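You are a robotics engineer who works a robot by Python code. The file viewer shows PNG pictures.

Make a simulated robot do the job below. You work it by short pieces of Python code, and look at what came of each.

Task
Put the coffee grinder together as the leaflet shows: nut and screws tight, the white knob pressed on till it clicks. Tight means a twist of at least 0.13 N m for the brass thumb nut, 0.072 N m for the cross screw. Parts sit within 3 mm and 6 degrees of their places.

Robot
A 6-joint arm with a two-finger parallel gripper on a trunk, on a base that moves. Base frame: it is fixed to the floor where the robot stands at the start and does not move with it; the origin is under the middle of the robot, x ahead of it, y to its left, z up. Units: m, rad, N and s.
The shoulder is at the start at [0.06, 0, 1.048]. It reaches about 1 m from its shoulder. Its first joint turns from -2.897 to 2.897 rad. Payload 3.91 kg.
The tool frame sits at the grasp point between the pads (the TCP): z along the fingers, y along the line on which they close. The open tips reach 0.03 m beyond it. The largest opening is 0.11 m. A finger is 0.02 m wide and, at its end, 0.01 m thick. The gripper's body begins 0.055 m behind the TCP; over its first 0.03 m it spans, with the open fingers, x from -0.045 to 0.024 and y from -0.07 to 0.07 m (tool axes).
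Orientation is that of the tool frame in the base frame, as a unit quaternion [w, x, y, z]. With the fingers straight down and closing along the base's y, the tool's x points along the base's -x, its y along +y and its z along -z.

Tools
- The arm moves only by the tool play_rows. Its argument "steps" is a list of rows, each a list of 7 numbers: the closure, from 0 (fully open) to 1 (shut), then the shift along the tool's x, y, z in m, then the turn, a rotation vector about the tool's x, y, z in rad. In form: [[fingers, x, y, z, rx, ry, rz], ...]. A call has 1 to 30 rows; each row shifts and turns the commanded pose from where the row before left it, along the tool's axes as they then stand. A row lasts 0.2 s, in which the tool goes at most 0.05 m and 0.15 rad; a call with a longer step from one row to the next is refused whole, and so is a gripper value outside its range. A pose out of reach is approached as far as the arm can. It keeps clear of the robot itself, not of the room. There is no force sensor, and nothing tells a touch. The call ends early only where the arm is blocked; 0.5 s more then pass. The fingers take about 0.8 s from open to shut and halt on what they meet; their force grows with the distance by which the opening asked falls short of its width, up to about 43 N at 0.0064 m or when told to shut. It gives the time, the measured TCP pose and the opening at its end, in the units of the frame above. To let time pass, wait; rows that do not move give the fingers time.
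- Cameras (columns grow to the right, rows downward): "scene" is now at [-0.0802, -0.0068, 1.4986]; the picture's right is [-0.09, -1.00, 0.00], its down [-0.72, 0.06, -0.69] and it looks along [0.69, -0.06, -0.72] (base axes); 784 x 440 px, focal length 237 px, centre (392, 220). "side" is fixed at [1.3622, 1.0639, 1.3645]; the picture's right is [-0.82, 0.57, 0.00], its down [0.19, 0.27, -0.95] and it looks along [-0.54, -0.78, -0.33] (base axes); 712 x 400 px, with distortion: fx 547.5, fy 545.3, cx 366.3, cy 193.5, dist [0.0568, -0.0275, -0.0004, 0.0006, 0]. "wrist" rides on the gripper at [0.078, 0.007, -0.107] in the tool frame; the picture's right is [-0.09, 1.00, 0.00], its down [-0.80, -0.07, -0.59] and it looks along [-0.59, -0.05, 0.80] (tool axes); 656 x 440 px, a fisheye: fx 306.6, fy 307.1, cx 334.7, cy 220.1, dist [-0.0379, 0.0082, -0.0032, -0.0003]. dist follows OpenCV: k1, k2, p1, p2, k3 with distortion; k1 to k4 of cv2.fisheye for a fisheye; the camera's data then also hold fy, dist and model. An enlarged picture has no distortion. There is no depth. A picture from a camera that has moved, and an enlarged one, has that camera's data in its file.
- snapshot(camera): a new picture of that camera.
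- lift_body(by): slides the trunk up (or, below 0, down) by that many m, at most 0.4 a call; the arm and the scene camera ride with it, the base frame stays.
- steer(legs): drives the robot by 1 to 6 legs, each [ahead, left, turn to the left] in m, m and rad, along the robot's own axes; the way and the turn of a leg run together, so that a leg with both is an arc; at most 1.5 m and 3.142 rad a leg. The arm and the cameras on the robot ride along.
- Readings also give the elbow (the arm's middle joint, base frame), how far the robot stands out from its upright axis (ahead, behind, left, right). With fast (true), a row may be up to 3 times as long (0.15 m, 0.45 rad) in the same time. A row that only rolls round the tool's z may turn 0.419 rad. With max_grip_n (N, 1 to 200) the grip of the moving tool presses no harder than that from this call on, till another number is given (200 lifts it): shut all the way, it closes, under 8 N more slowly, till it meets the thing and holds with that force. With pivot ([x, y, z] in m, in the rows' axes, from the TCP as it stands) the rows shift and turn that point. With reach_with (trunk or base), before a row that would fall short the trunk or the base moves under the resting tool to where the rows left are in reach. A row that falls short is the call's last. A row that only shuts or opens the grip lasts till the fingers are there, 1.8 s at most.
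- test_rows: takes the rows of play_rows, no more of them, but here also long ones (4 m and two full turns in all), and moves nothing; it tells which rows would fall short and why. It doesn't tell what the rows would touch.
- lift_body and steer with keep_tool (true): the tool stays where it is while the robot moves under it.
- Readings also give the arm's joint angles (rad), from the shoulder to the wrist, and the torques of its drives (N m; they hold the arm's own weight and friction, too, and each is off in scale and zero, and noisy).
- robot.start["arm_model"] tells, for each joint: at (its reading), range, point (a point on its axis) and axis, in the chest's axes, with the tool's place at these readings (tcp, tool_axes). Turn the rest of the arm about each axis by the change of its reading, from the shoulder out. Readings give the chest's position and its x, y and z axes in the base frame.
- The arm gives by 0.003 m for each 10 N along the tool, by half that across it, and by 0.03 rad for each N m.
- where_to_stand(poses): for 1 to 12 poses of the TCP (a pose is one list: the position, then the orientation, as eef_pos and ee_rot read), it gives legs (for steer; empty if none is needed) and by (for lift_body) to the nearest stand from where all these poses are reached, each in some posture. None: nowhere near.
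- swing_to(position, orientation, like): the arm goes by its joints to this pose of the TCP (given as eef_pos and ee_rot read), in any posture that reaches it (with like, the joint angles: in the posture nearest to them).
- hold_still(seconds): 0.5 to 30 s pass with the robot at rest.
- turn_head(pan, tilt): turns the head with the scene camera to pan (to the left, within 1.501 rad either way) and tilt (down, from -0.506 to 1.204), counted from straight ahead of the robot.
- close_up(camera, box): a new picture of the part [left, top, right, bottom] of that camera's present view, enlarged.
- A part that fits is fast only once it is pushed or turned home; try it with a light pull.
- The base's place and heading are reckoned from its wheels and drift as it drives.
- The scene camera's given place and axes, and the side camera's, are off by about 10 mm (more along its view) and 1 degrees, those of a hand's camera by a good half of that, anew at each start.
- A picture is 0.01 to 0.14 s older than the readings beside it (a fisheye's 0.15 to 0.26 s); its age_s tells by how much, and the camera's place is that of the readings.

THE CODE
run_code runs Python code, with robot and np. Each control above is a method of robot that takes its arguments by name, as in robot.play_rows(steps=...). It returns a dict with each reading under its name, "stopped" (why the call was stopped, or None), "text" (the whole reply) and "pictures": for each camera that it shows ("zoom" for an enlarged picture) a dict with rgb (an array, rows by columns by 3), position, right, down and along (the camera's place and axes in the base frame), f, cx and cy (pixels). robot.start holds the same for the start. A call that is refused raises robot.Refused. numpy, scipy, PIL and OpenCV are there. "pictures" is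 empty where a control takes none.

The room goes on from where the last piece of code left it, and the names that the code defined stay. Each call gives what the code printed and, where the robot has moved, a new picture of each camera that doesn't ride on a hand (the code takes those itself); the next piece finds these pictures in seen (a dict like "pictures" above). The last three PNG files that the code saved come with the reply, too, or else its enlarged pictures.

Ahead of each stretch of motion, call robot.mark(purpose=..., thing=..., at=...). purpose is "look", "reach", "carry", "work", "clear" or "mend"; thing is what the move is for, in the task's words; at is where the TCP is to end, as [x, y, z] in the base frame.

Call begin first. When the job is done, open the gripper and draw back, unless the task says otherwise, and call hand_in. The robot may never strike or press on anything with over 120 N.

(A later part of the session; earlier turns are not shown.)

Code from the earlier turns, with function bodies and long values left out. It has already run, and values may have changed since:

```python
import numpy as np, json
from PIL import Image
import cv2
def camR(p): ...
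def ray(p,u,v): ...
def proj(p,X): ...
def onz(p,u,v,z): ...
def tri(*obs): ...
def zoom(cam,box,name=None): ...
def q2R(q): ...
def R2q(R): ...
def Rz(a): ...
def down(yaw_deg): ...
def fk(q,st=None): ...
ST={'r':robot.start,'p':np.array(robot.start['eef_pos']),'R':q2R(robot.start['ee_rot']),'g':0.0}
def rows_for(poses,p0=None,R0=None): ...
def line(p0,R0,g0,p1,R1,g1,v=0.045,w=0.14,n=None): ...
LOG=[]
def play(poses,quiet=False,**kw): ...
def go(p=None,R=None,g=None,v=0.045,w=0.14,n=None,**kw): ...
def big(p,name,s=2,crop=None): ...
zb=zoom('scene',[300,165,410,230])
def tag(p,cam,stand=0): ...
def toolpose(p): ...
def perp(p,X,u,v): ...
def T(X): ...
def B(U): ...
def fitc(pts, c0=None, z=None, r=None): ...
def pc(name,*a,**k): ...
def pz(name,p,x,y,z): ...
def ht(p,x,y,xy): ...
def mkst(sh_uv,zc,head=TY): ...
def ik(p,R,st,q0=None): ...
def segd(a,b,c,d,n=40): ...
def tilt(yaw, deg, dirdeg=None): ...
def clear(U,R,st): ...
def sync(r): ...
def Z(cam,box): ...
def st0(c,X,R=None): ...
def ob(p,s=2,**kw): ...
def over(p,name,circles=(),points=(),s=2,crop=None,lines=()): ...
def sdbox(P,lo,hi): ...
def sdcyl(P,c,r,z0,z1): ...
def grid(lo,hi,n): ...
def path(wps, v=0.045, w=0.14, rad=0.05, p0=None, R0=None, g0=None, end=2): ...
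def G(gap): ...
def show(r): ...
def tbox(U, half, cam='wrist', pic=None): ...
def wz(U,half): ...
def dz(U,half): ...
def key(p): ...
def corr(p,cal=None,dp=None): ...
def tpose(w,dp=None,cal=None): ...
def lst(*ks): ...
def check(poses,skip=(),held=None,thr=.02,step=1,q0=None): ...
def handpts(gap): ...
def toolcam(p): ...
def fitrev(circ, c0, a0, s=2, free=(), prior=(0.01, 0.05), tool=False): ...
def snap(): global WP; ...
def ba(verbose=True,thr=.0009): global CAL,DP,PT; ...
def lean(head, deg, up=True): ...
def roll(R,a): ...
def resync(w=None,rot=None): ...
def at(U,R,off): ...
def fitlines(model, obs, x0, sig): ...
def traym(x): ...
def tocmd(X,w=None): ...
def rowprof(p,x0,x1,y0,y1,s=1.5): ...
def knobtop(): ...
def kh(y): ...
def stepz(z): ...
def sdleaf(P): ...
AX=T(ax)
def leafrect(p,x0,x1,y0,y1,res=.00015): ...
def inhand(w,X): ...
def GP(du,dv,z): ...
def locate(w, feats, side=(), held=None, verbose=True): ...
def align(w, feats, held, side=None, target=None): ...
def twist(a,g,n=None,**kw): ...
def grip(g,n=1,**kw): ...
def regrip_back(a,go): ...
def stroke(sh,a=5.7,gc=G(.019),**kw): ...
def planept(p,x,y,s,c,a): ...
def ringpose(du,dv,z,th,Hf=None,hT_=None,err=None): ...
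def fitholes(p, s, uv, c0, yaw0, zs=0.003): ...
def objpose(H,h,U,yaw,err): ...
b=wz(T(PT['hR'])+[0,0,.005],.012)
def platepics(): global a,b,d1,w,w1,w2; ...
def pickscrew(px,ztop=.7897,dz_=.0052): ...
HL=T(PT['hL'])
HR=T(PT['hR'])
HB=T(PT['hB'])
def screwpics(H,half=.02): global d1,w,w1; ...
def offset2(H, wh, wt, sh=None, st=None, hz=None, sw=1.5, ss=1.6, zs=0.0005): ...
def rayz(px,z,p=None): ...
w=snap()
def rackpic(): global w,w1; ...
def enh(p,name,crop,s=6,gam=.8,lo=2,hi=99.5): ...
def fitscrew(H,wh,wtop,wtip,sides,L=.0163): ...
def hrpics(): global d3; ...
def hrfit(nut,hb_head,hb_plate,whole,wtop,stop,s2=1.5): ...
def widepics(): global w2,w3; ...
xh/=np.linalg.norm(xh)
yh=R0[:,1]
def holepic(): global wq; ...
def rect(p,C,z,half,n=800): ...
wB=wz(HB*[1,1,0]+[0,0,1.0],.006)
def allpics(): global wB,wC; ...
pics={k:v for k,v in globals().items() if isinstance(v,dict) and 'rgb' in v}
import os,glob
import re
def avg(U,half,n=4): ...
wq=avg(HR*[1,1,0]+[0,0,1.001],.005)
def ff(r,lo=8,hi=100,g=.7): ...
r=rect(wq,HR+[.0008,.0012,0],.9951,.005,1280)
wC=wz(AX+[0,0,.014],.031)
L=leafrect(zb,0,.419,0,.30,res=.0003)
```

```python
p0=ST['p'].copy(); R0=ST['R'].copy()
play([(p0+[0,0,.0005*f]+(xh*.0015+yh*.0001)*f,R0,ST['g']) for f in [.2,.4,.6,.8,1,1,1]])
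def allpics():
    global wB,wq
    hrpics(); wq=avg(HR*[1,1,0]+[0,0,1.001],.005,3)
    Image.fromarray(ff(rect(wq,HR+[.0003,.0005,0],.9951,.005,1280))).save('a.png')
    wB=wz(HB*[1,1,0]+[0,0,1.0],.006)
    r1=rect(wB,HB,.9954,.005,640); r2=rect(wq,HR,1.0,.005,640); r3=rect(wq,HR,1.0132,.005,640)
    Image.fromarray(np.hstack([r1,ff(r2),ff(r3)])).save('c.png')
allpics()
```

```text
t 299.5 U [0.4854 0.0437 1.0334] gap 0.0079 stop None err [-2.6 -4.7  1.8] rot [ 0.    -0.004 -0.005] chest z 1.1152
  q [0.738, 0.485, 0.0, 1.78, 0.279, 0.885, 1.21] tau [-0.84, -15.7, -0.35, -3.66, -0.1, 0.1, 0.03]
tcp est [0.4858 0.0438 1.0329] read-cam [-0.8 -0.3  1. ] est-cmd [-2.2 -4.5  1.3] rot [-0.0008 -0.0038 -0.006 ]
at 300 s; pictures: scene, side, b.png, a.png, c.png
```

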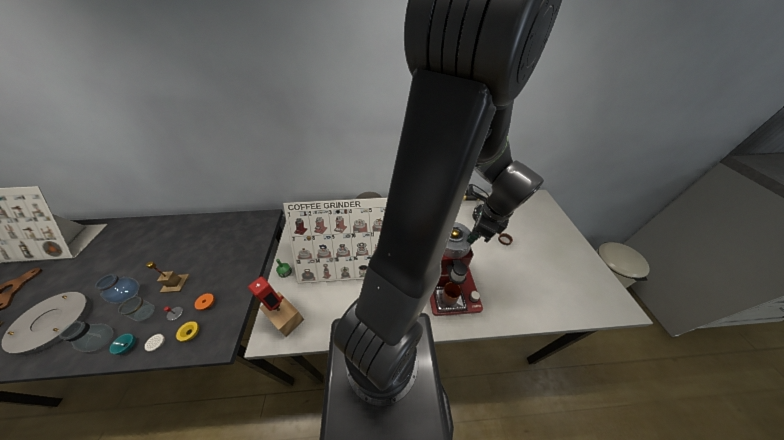

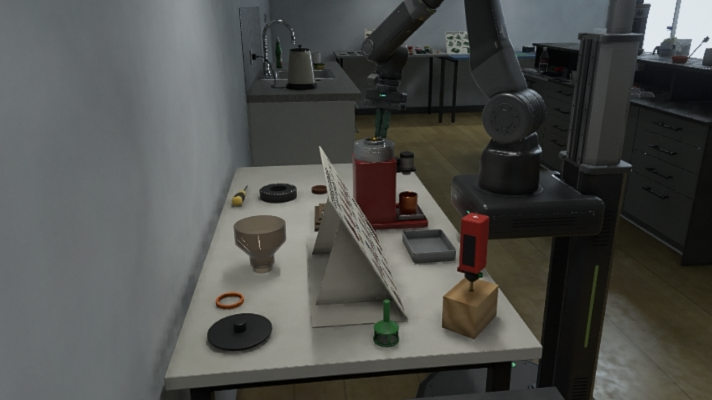

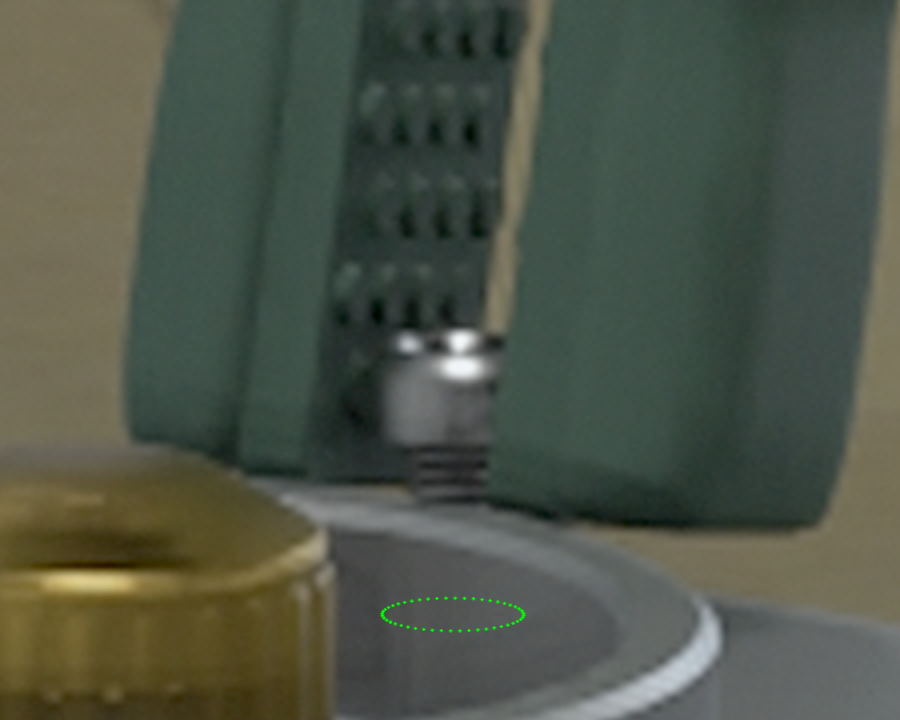

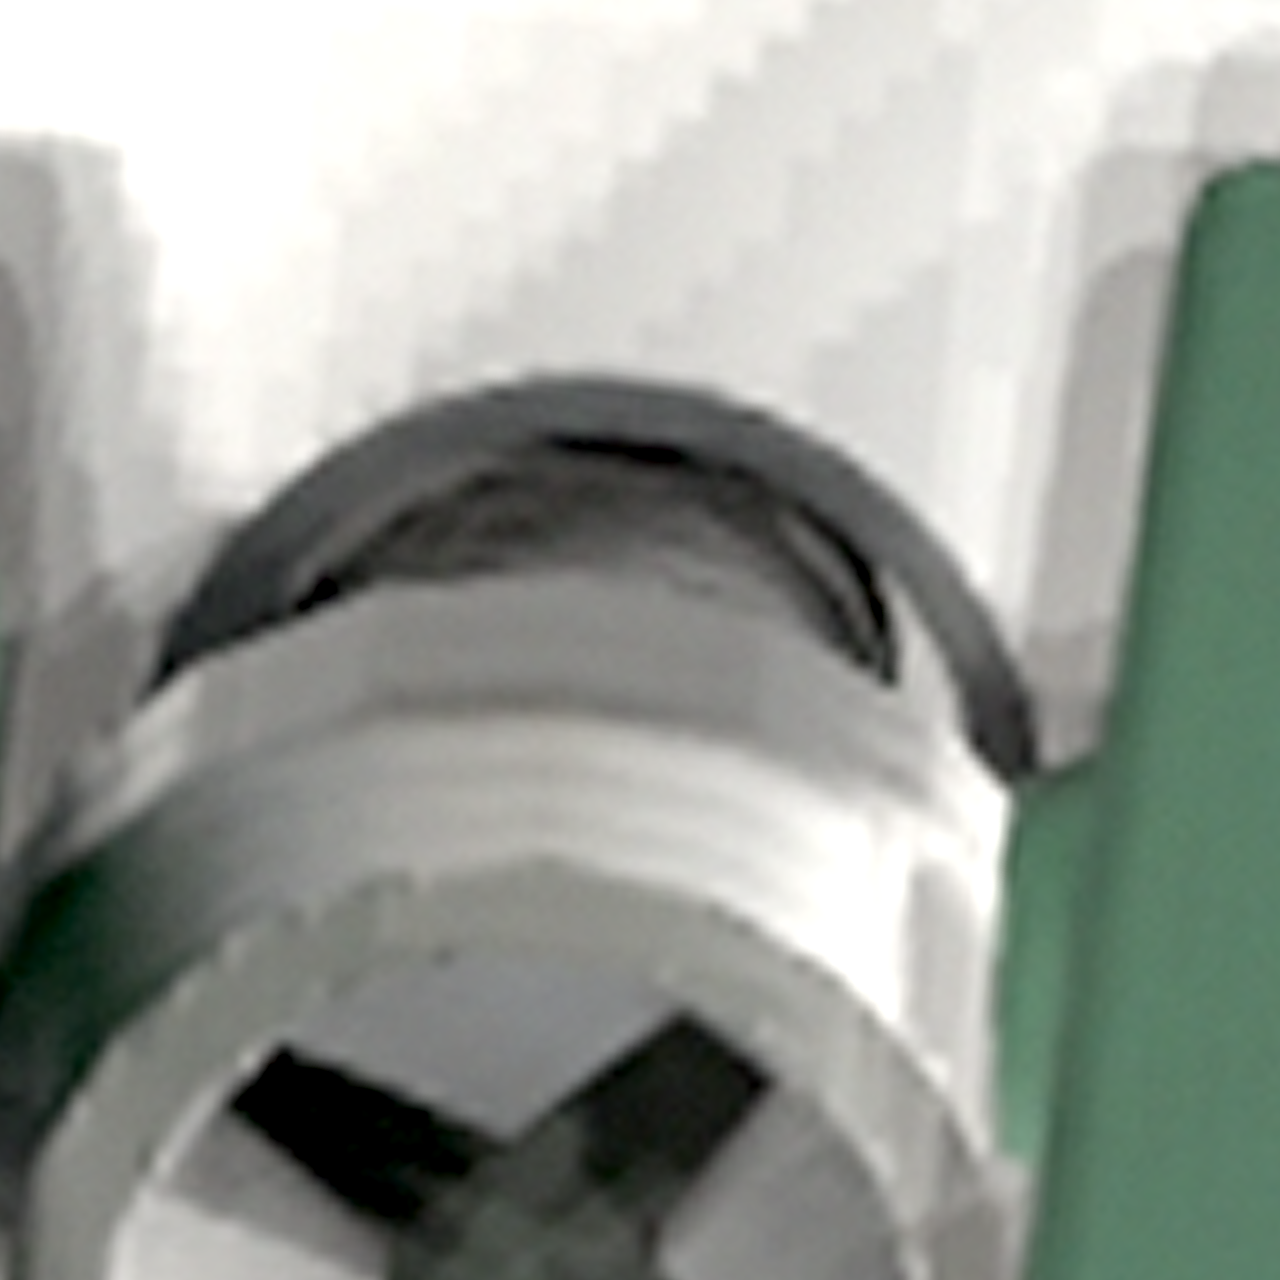

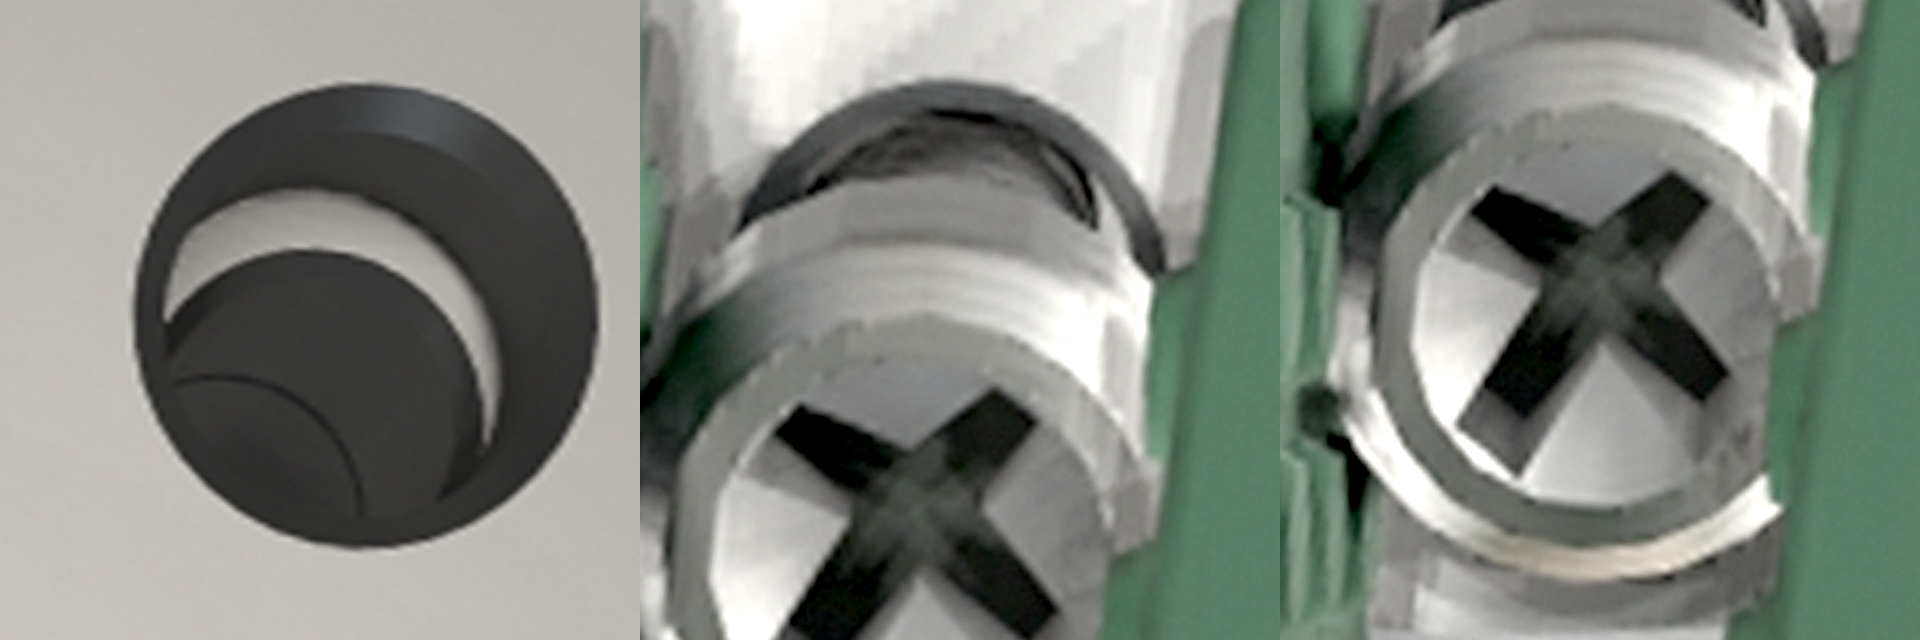

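```python
p0=ST['p'].copy(); R0=ST['R'].copy()
play([(p0+[0,0,.0007*min(1,2*f)]-xh*.0010*min(1,2*f)-yh*.0022*f,R0,ST['g']) for f in list(np.linspace(.15,1,8))+[1,1]])
allpics()
```

```text
t 301.6 U [0.4832 0.0447 1.0355] gap 0.0079 stop None err [-2.4 -4.   3.2] rot [-0.001 -0.011 -0.007] chest z 1.1152
  q [0.744, 0.482, 0.0, 1.787, 0.284, 0.88, 1.203] tau [0.06, -15.08, -0.25, -2.26, -0.87, 0.51, 0.07]
tcp est [0.4833 0.0448 1.0352] read-cam [-0.2 -0.3  0.6] est-cmd [-2.4 -3.9  2.9] rot [-0.0034 -0.0094 -0.0076]
at 302 s; pictures: scene, side, b.png, a.png, c.png
```

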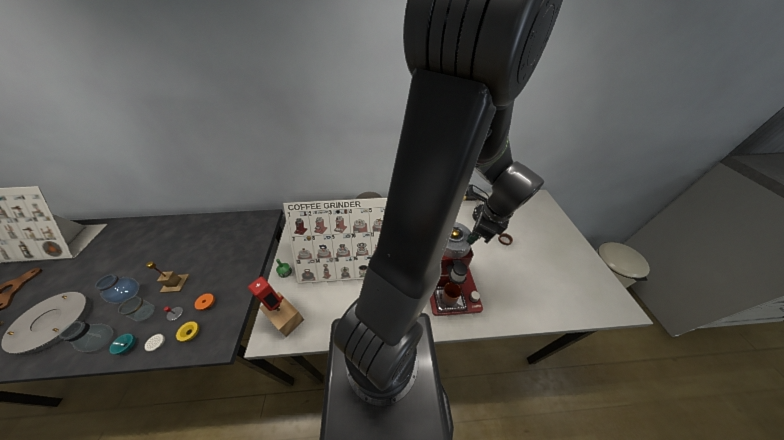

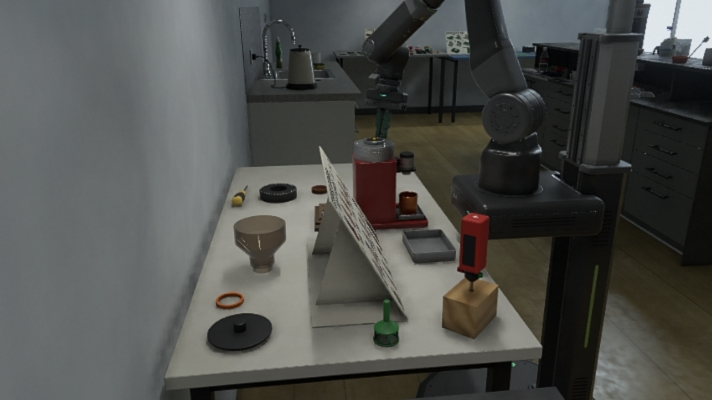

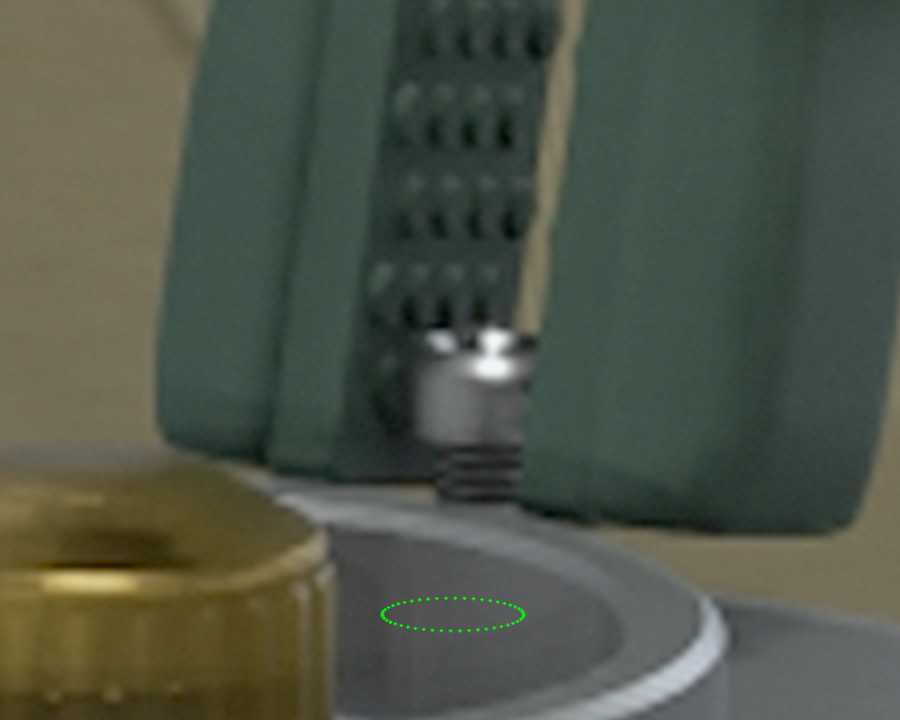

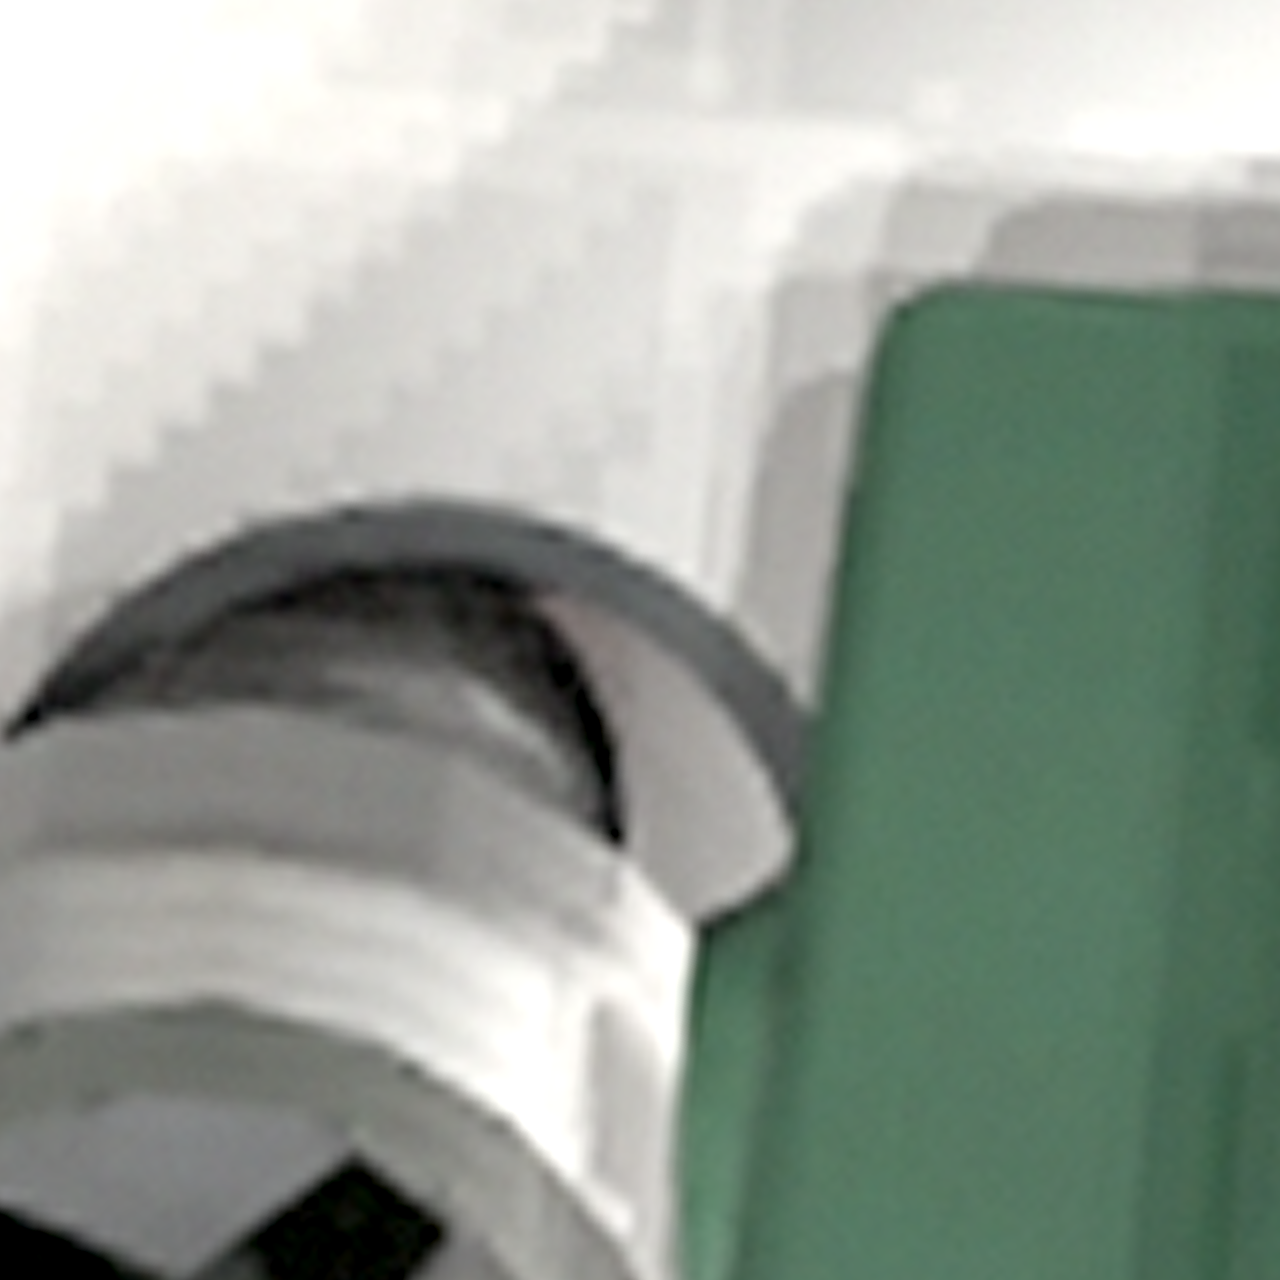

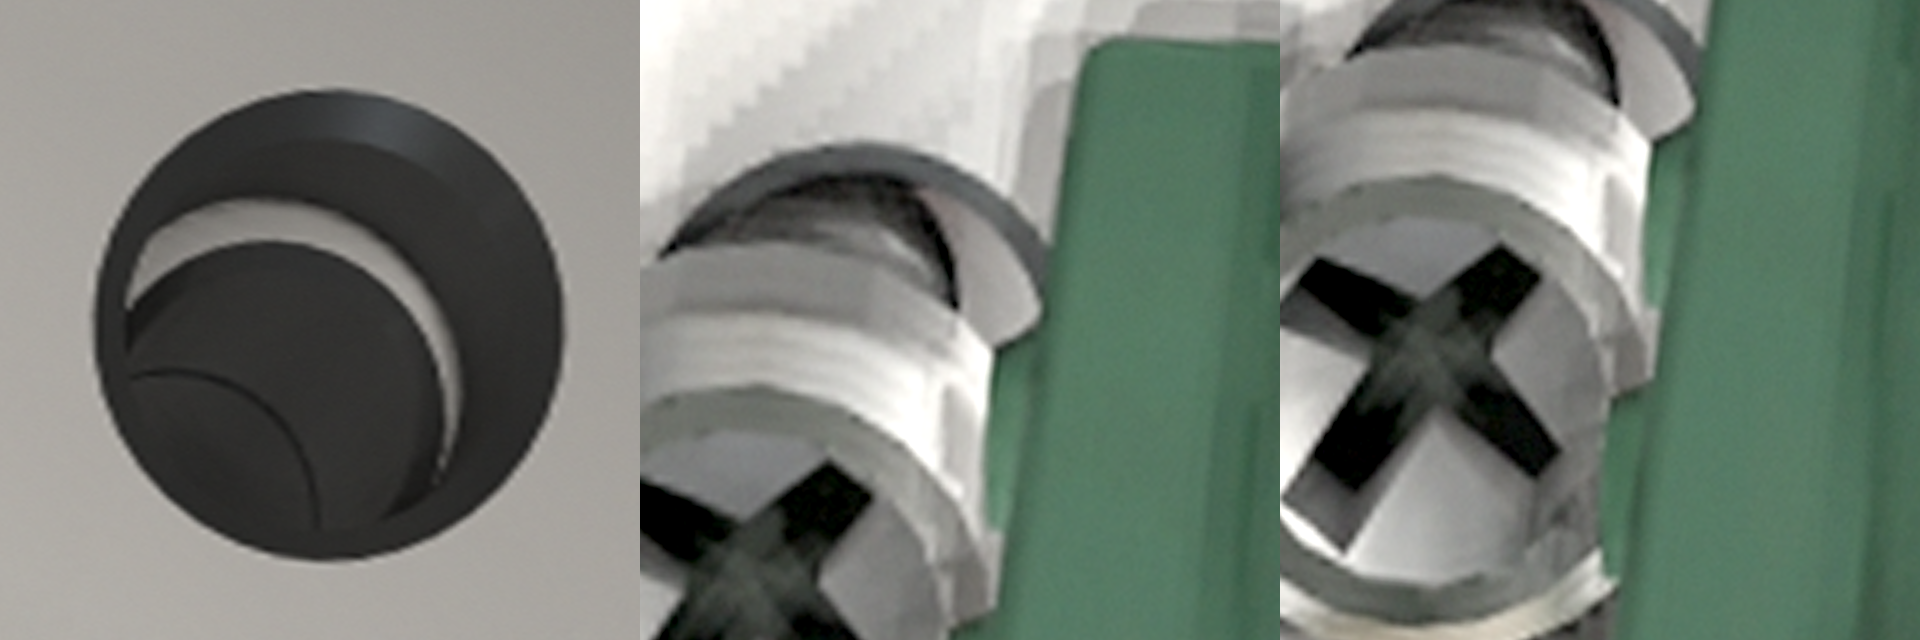

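```python
names=[k for k,v in globals().items() if isinstance(v,dict) and 'rgb' in v and v['rgb'].shape[:2]==(656,656)]
print(names)
def sheet(ns,name,cols=6,s=320):
    rows=(len(ns)+cols-1)//cols; im=np.zeros((rows*s,cols*s,3),np.uint8)
    for i,k in enumerate(ns):
        t=cv2.resize(np.clip(globals()[k]['rgb'],0,255).astype(np.uint8),(s,s),interpolation=cv2.INTER_AREA); cv2.putText(t,k,(5,22),0,.8,(255,255,0),2)
        im[i//cols*s:(i//cols+1)*s,i%cols*s:(i%cols+1)*s]=t
    Image.fromarray(im).save(name)
sheet(names[:30],'a.png'); sheet(names[30:],'b.png')
```

```text
['b', 'w1', 'w2', 'w3', 'e3', 'w4', 'w5', 'w6', 'w7', 'w8', 'w9', 'w10', 'w11', 'w12', 'w13', 'w14', 'w15', 'w16', 'w17', 'w18', 'w19', 'w20', 'w21', 'w22', 'w23', 'w24', 'w25', 'w26', 'w27', 'w28', 'w29', 'w30', 'w31', 'w32', 'w33', 'w34', 'w35', 'w36', 'w37', 'w38', 'w39', 'q_', 'w40', 'w41', 'w42', 'w43', 'w44', 'w45', 'wa', 'wb', 'wc', 'qq', 'wsz', 'w2b', 'qw', 'wn', 'wq', 'wB', 'wC', 'wN', 'wL']
at 302 s; pictures: a.png, b.png
```

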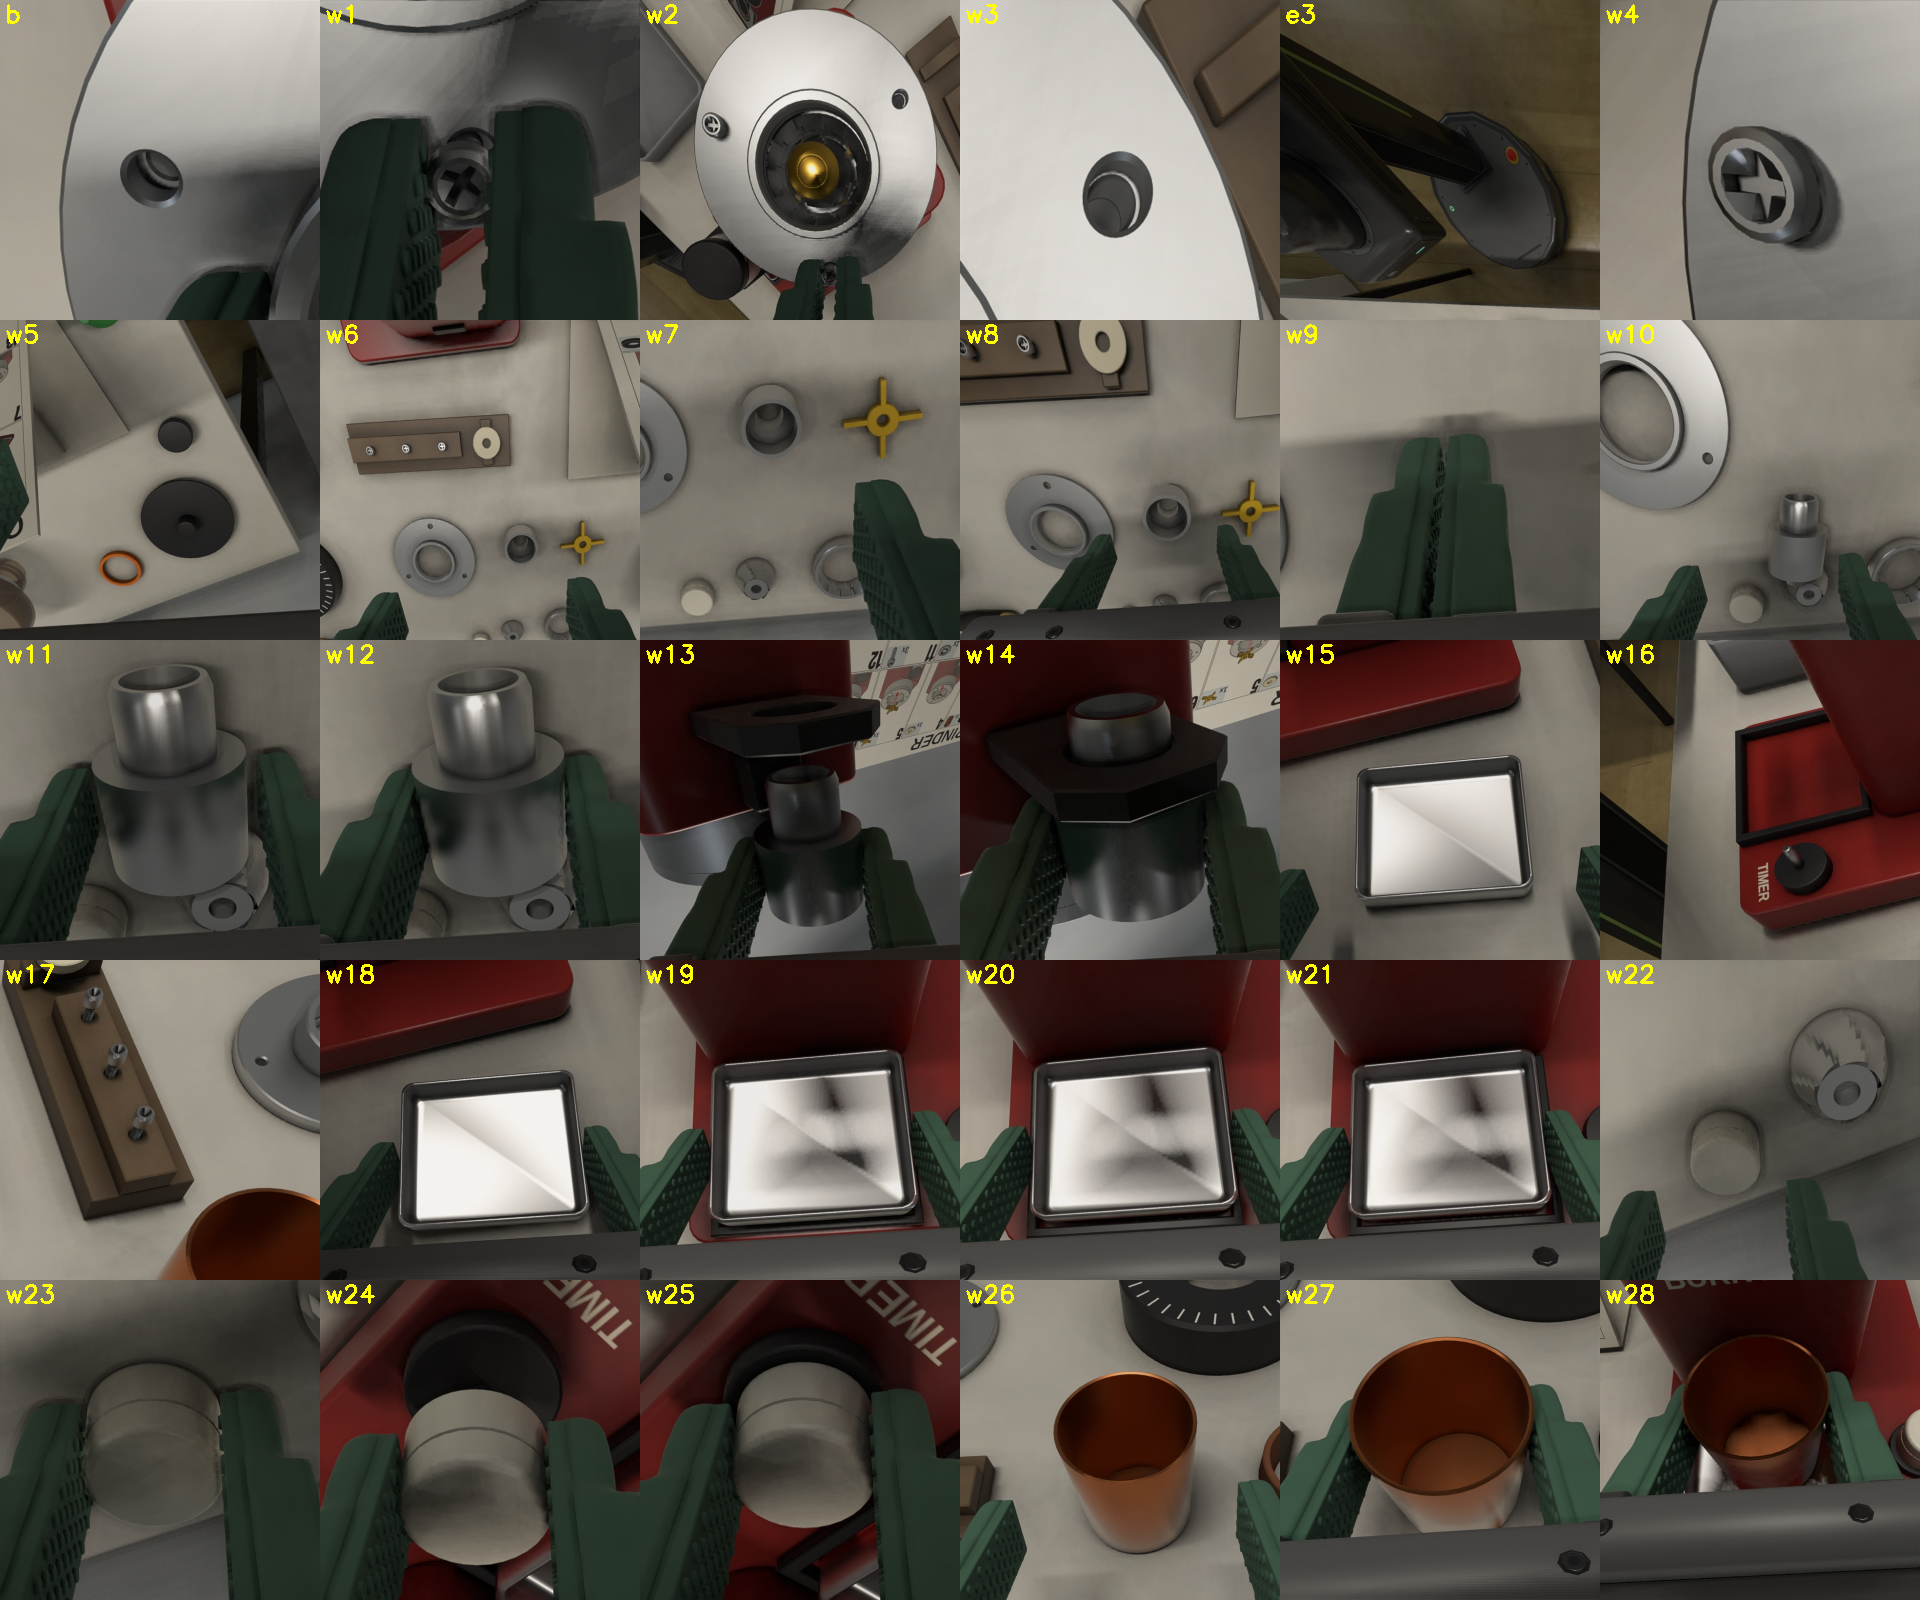

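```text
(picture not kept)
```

```python
def avgd(U,half,n=6):
    ps=[dz(U,half) for _ in range(n)]; p=dict(ps[0]); p['rgb']=np.mean([q['rgb'].astype(np.float32) for q in ps],0); return p
dL=avgd(HL*[1,1,0]+[0,0,1.003],.005)
uv=proj(corr(dL),B(HL*[1,1,0]+[0,0,1.003]))[0]; x0,y0=int(uv[0])-45,int(uv[1])-45; print(uv-[x0,y0], dL['f']/np.linalg.norm(corr(dL)['position']-B(HL))/1000)
A=np.array(Image.fromarray(ff(dL['rgb'][y0:y0+90,x0:x0+90],20,130,.8)).resize((900,900),Image.BICUBIC))
wL=avg(HL*[1,1,0]+[0,0,1.003],.008,3); Bm=ff(rect(wL,HL,1.0,.0075,900),10,200,.7)
Image.fromarray(np.hstack([A,Bm])).save('a.png')
wC=wz(AX+[0,0,.014],.031)
Image.fromarray((255*(rect(wC,AX,1.0095,.032,1280)/255)**.7).astype(np.uint8)).save('b.png')
print(T(corr(w)['position']))
Image.fromarray(np.hstack([ff(rect(b,HR,.9951,.005,800),10,200),ff(rect(b,HR,1.0,.005,800),10,200)])).save('c.png'); print(T(corr(b)['position']))
```

```text
[45.1364 45.4623] 5.59842928018915
[0.5146 0.08   1.1517]
[0.4448 0.1035 1.1342]
at 302 s; pictures: a.png, b.png, c.png
```

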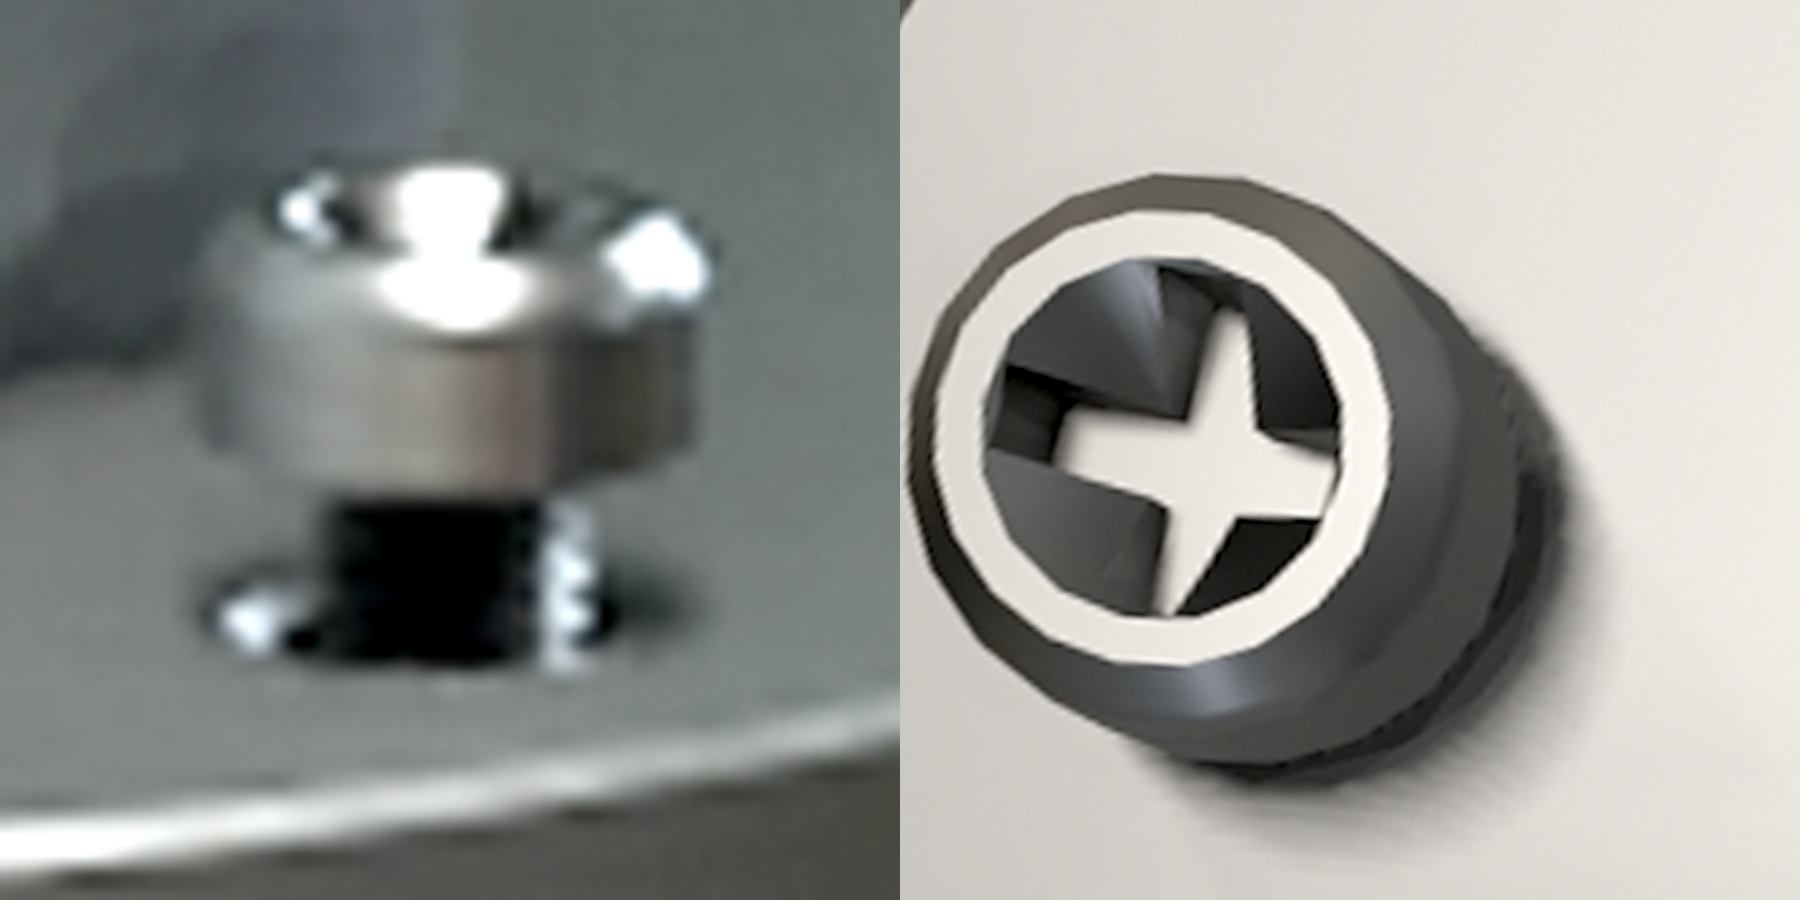

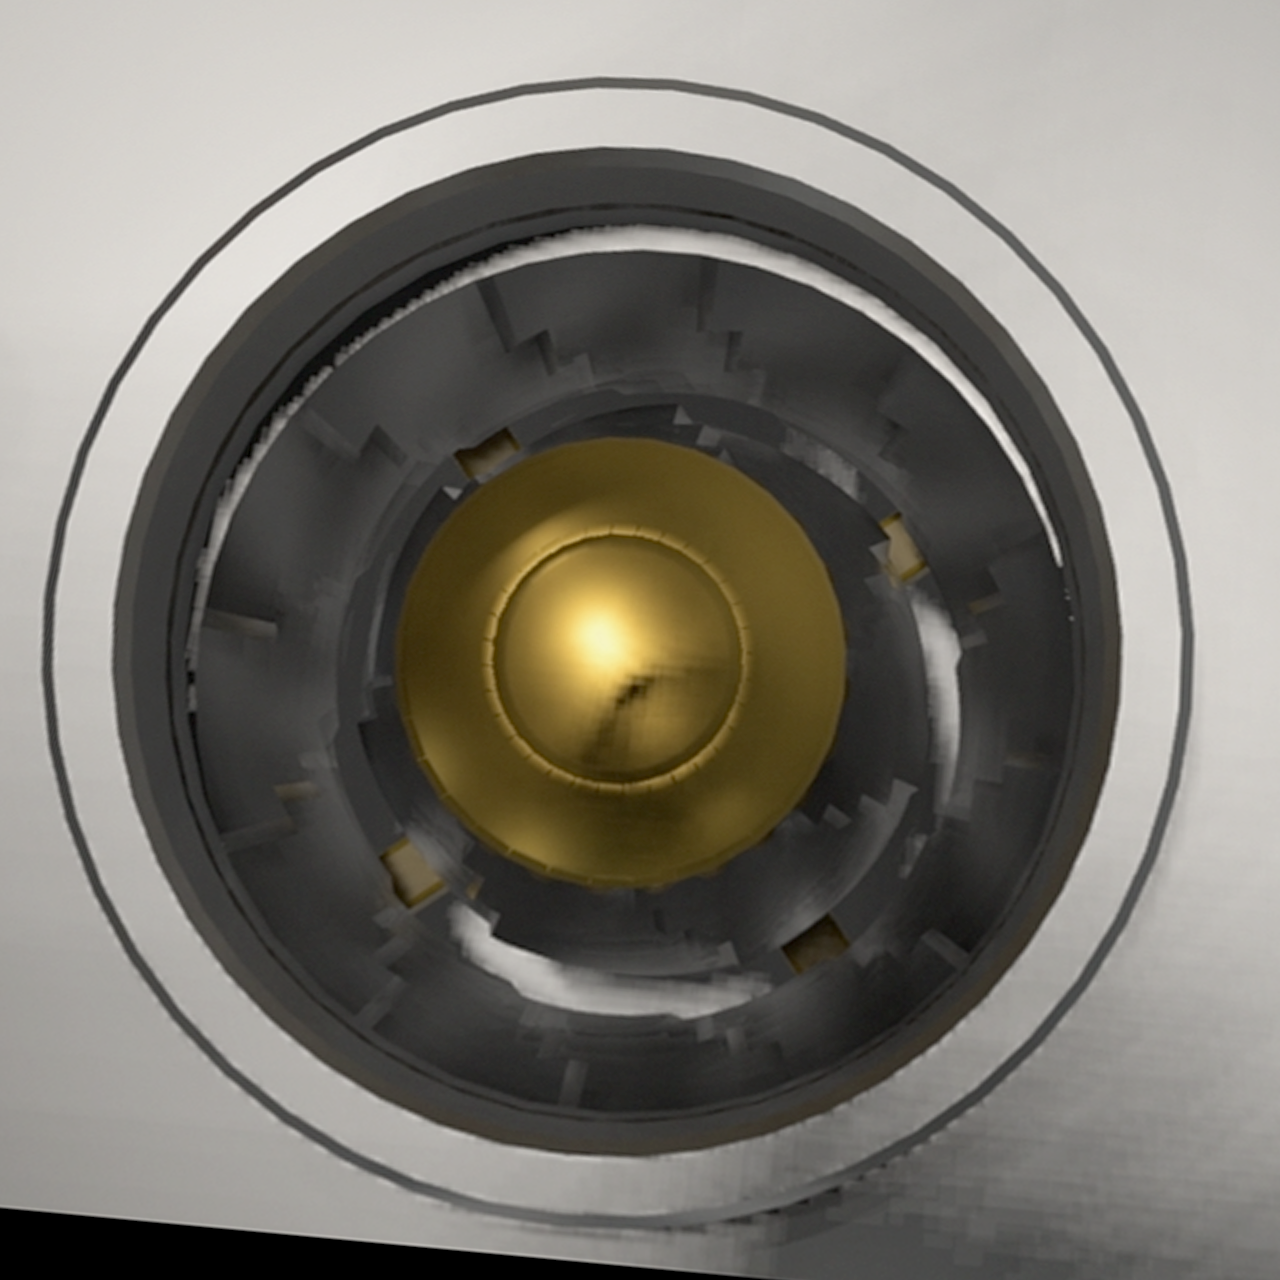

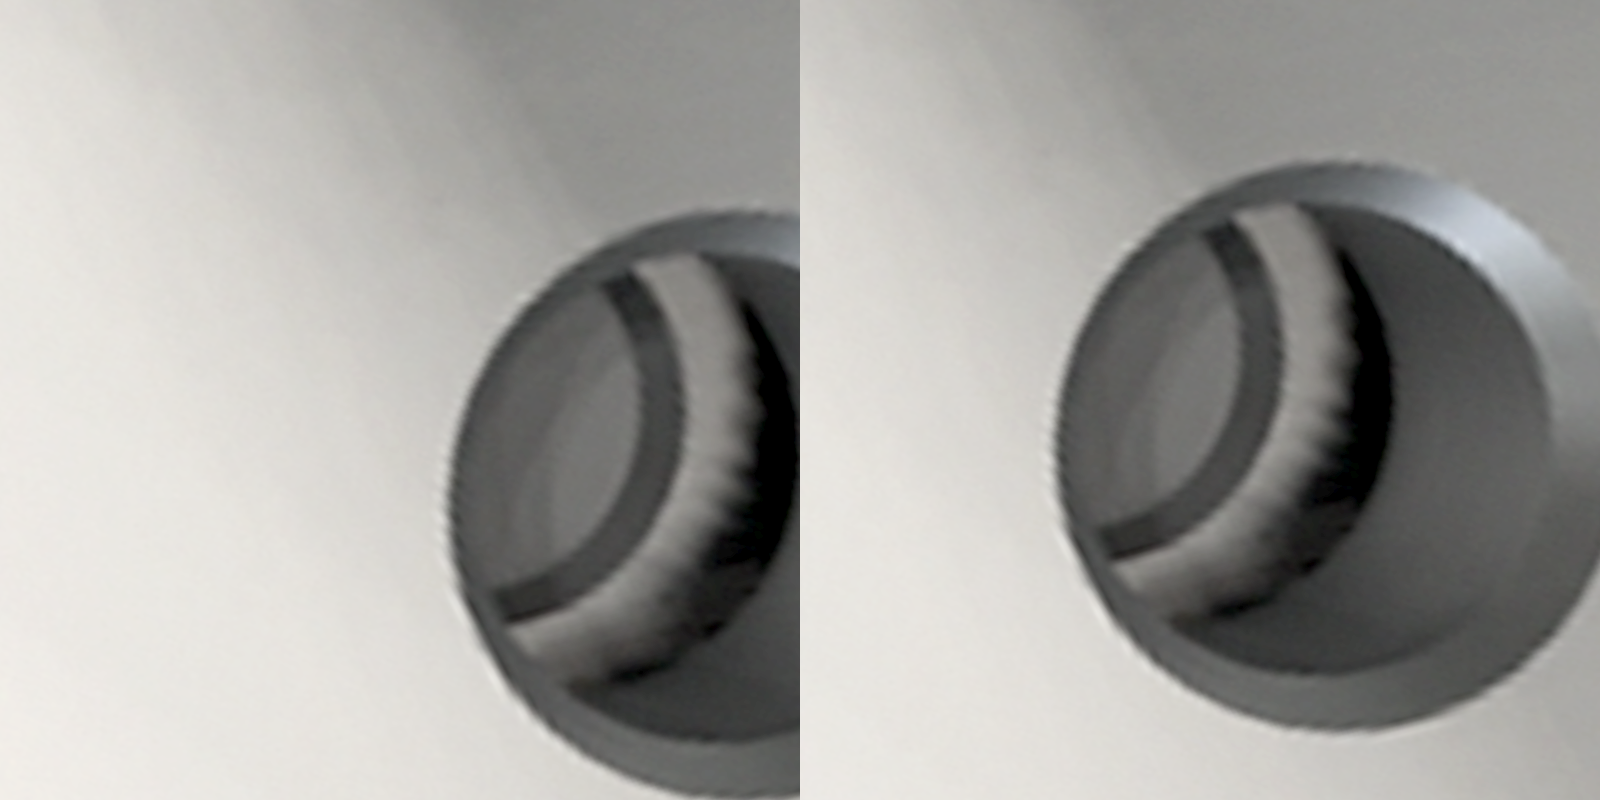

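```python
p0=ST['p'].copy(); R0=ST['R'].copy()
play([(p0+[0,0,.0009*min(1,3*f)]-xh*.0010*f+yh*.0032*f,R0,ST['g']) for f in [.25,.4,.52,.62,.72,.8,.88,.94,1,1,1]])
allpics()
```

```text
t 303.9 U [0.4856 0.0431 1.0358] gap 0.0079 stop None err [-2.2 -3.   2.6] rot [ 0.003 -0.001 -0.002] chest z 1.1152
  q [0.742, 0.487, 0.0, 1.777, 0.279, 0.894, 1.208] tau [-0.54, -17.42, -0.14, -5.58, -0.48, -0.48, 0.03]
tcp est [0.4853 0.0432 1.0354] read-cam [ 0.6 -0.2  0.7] est-cmd [-2.5 -2.9  2.2] rot [ 0.0029  0.0002 -0.0041]
at 304 s; pictures: scene, side, b.png, a.png, c.png
```

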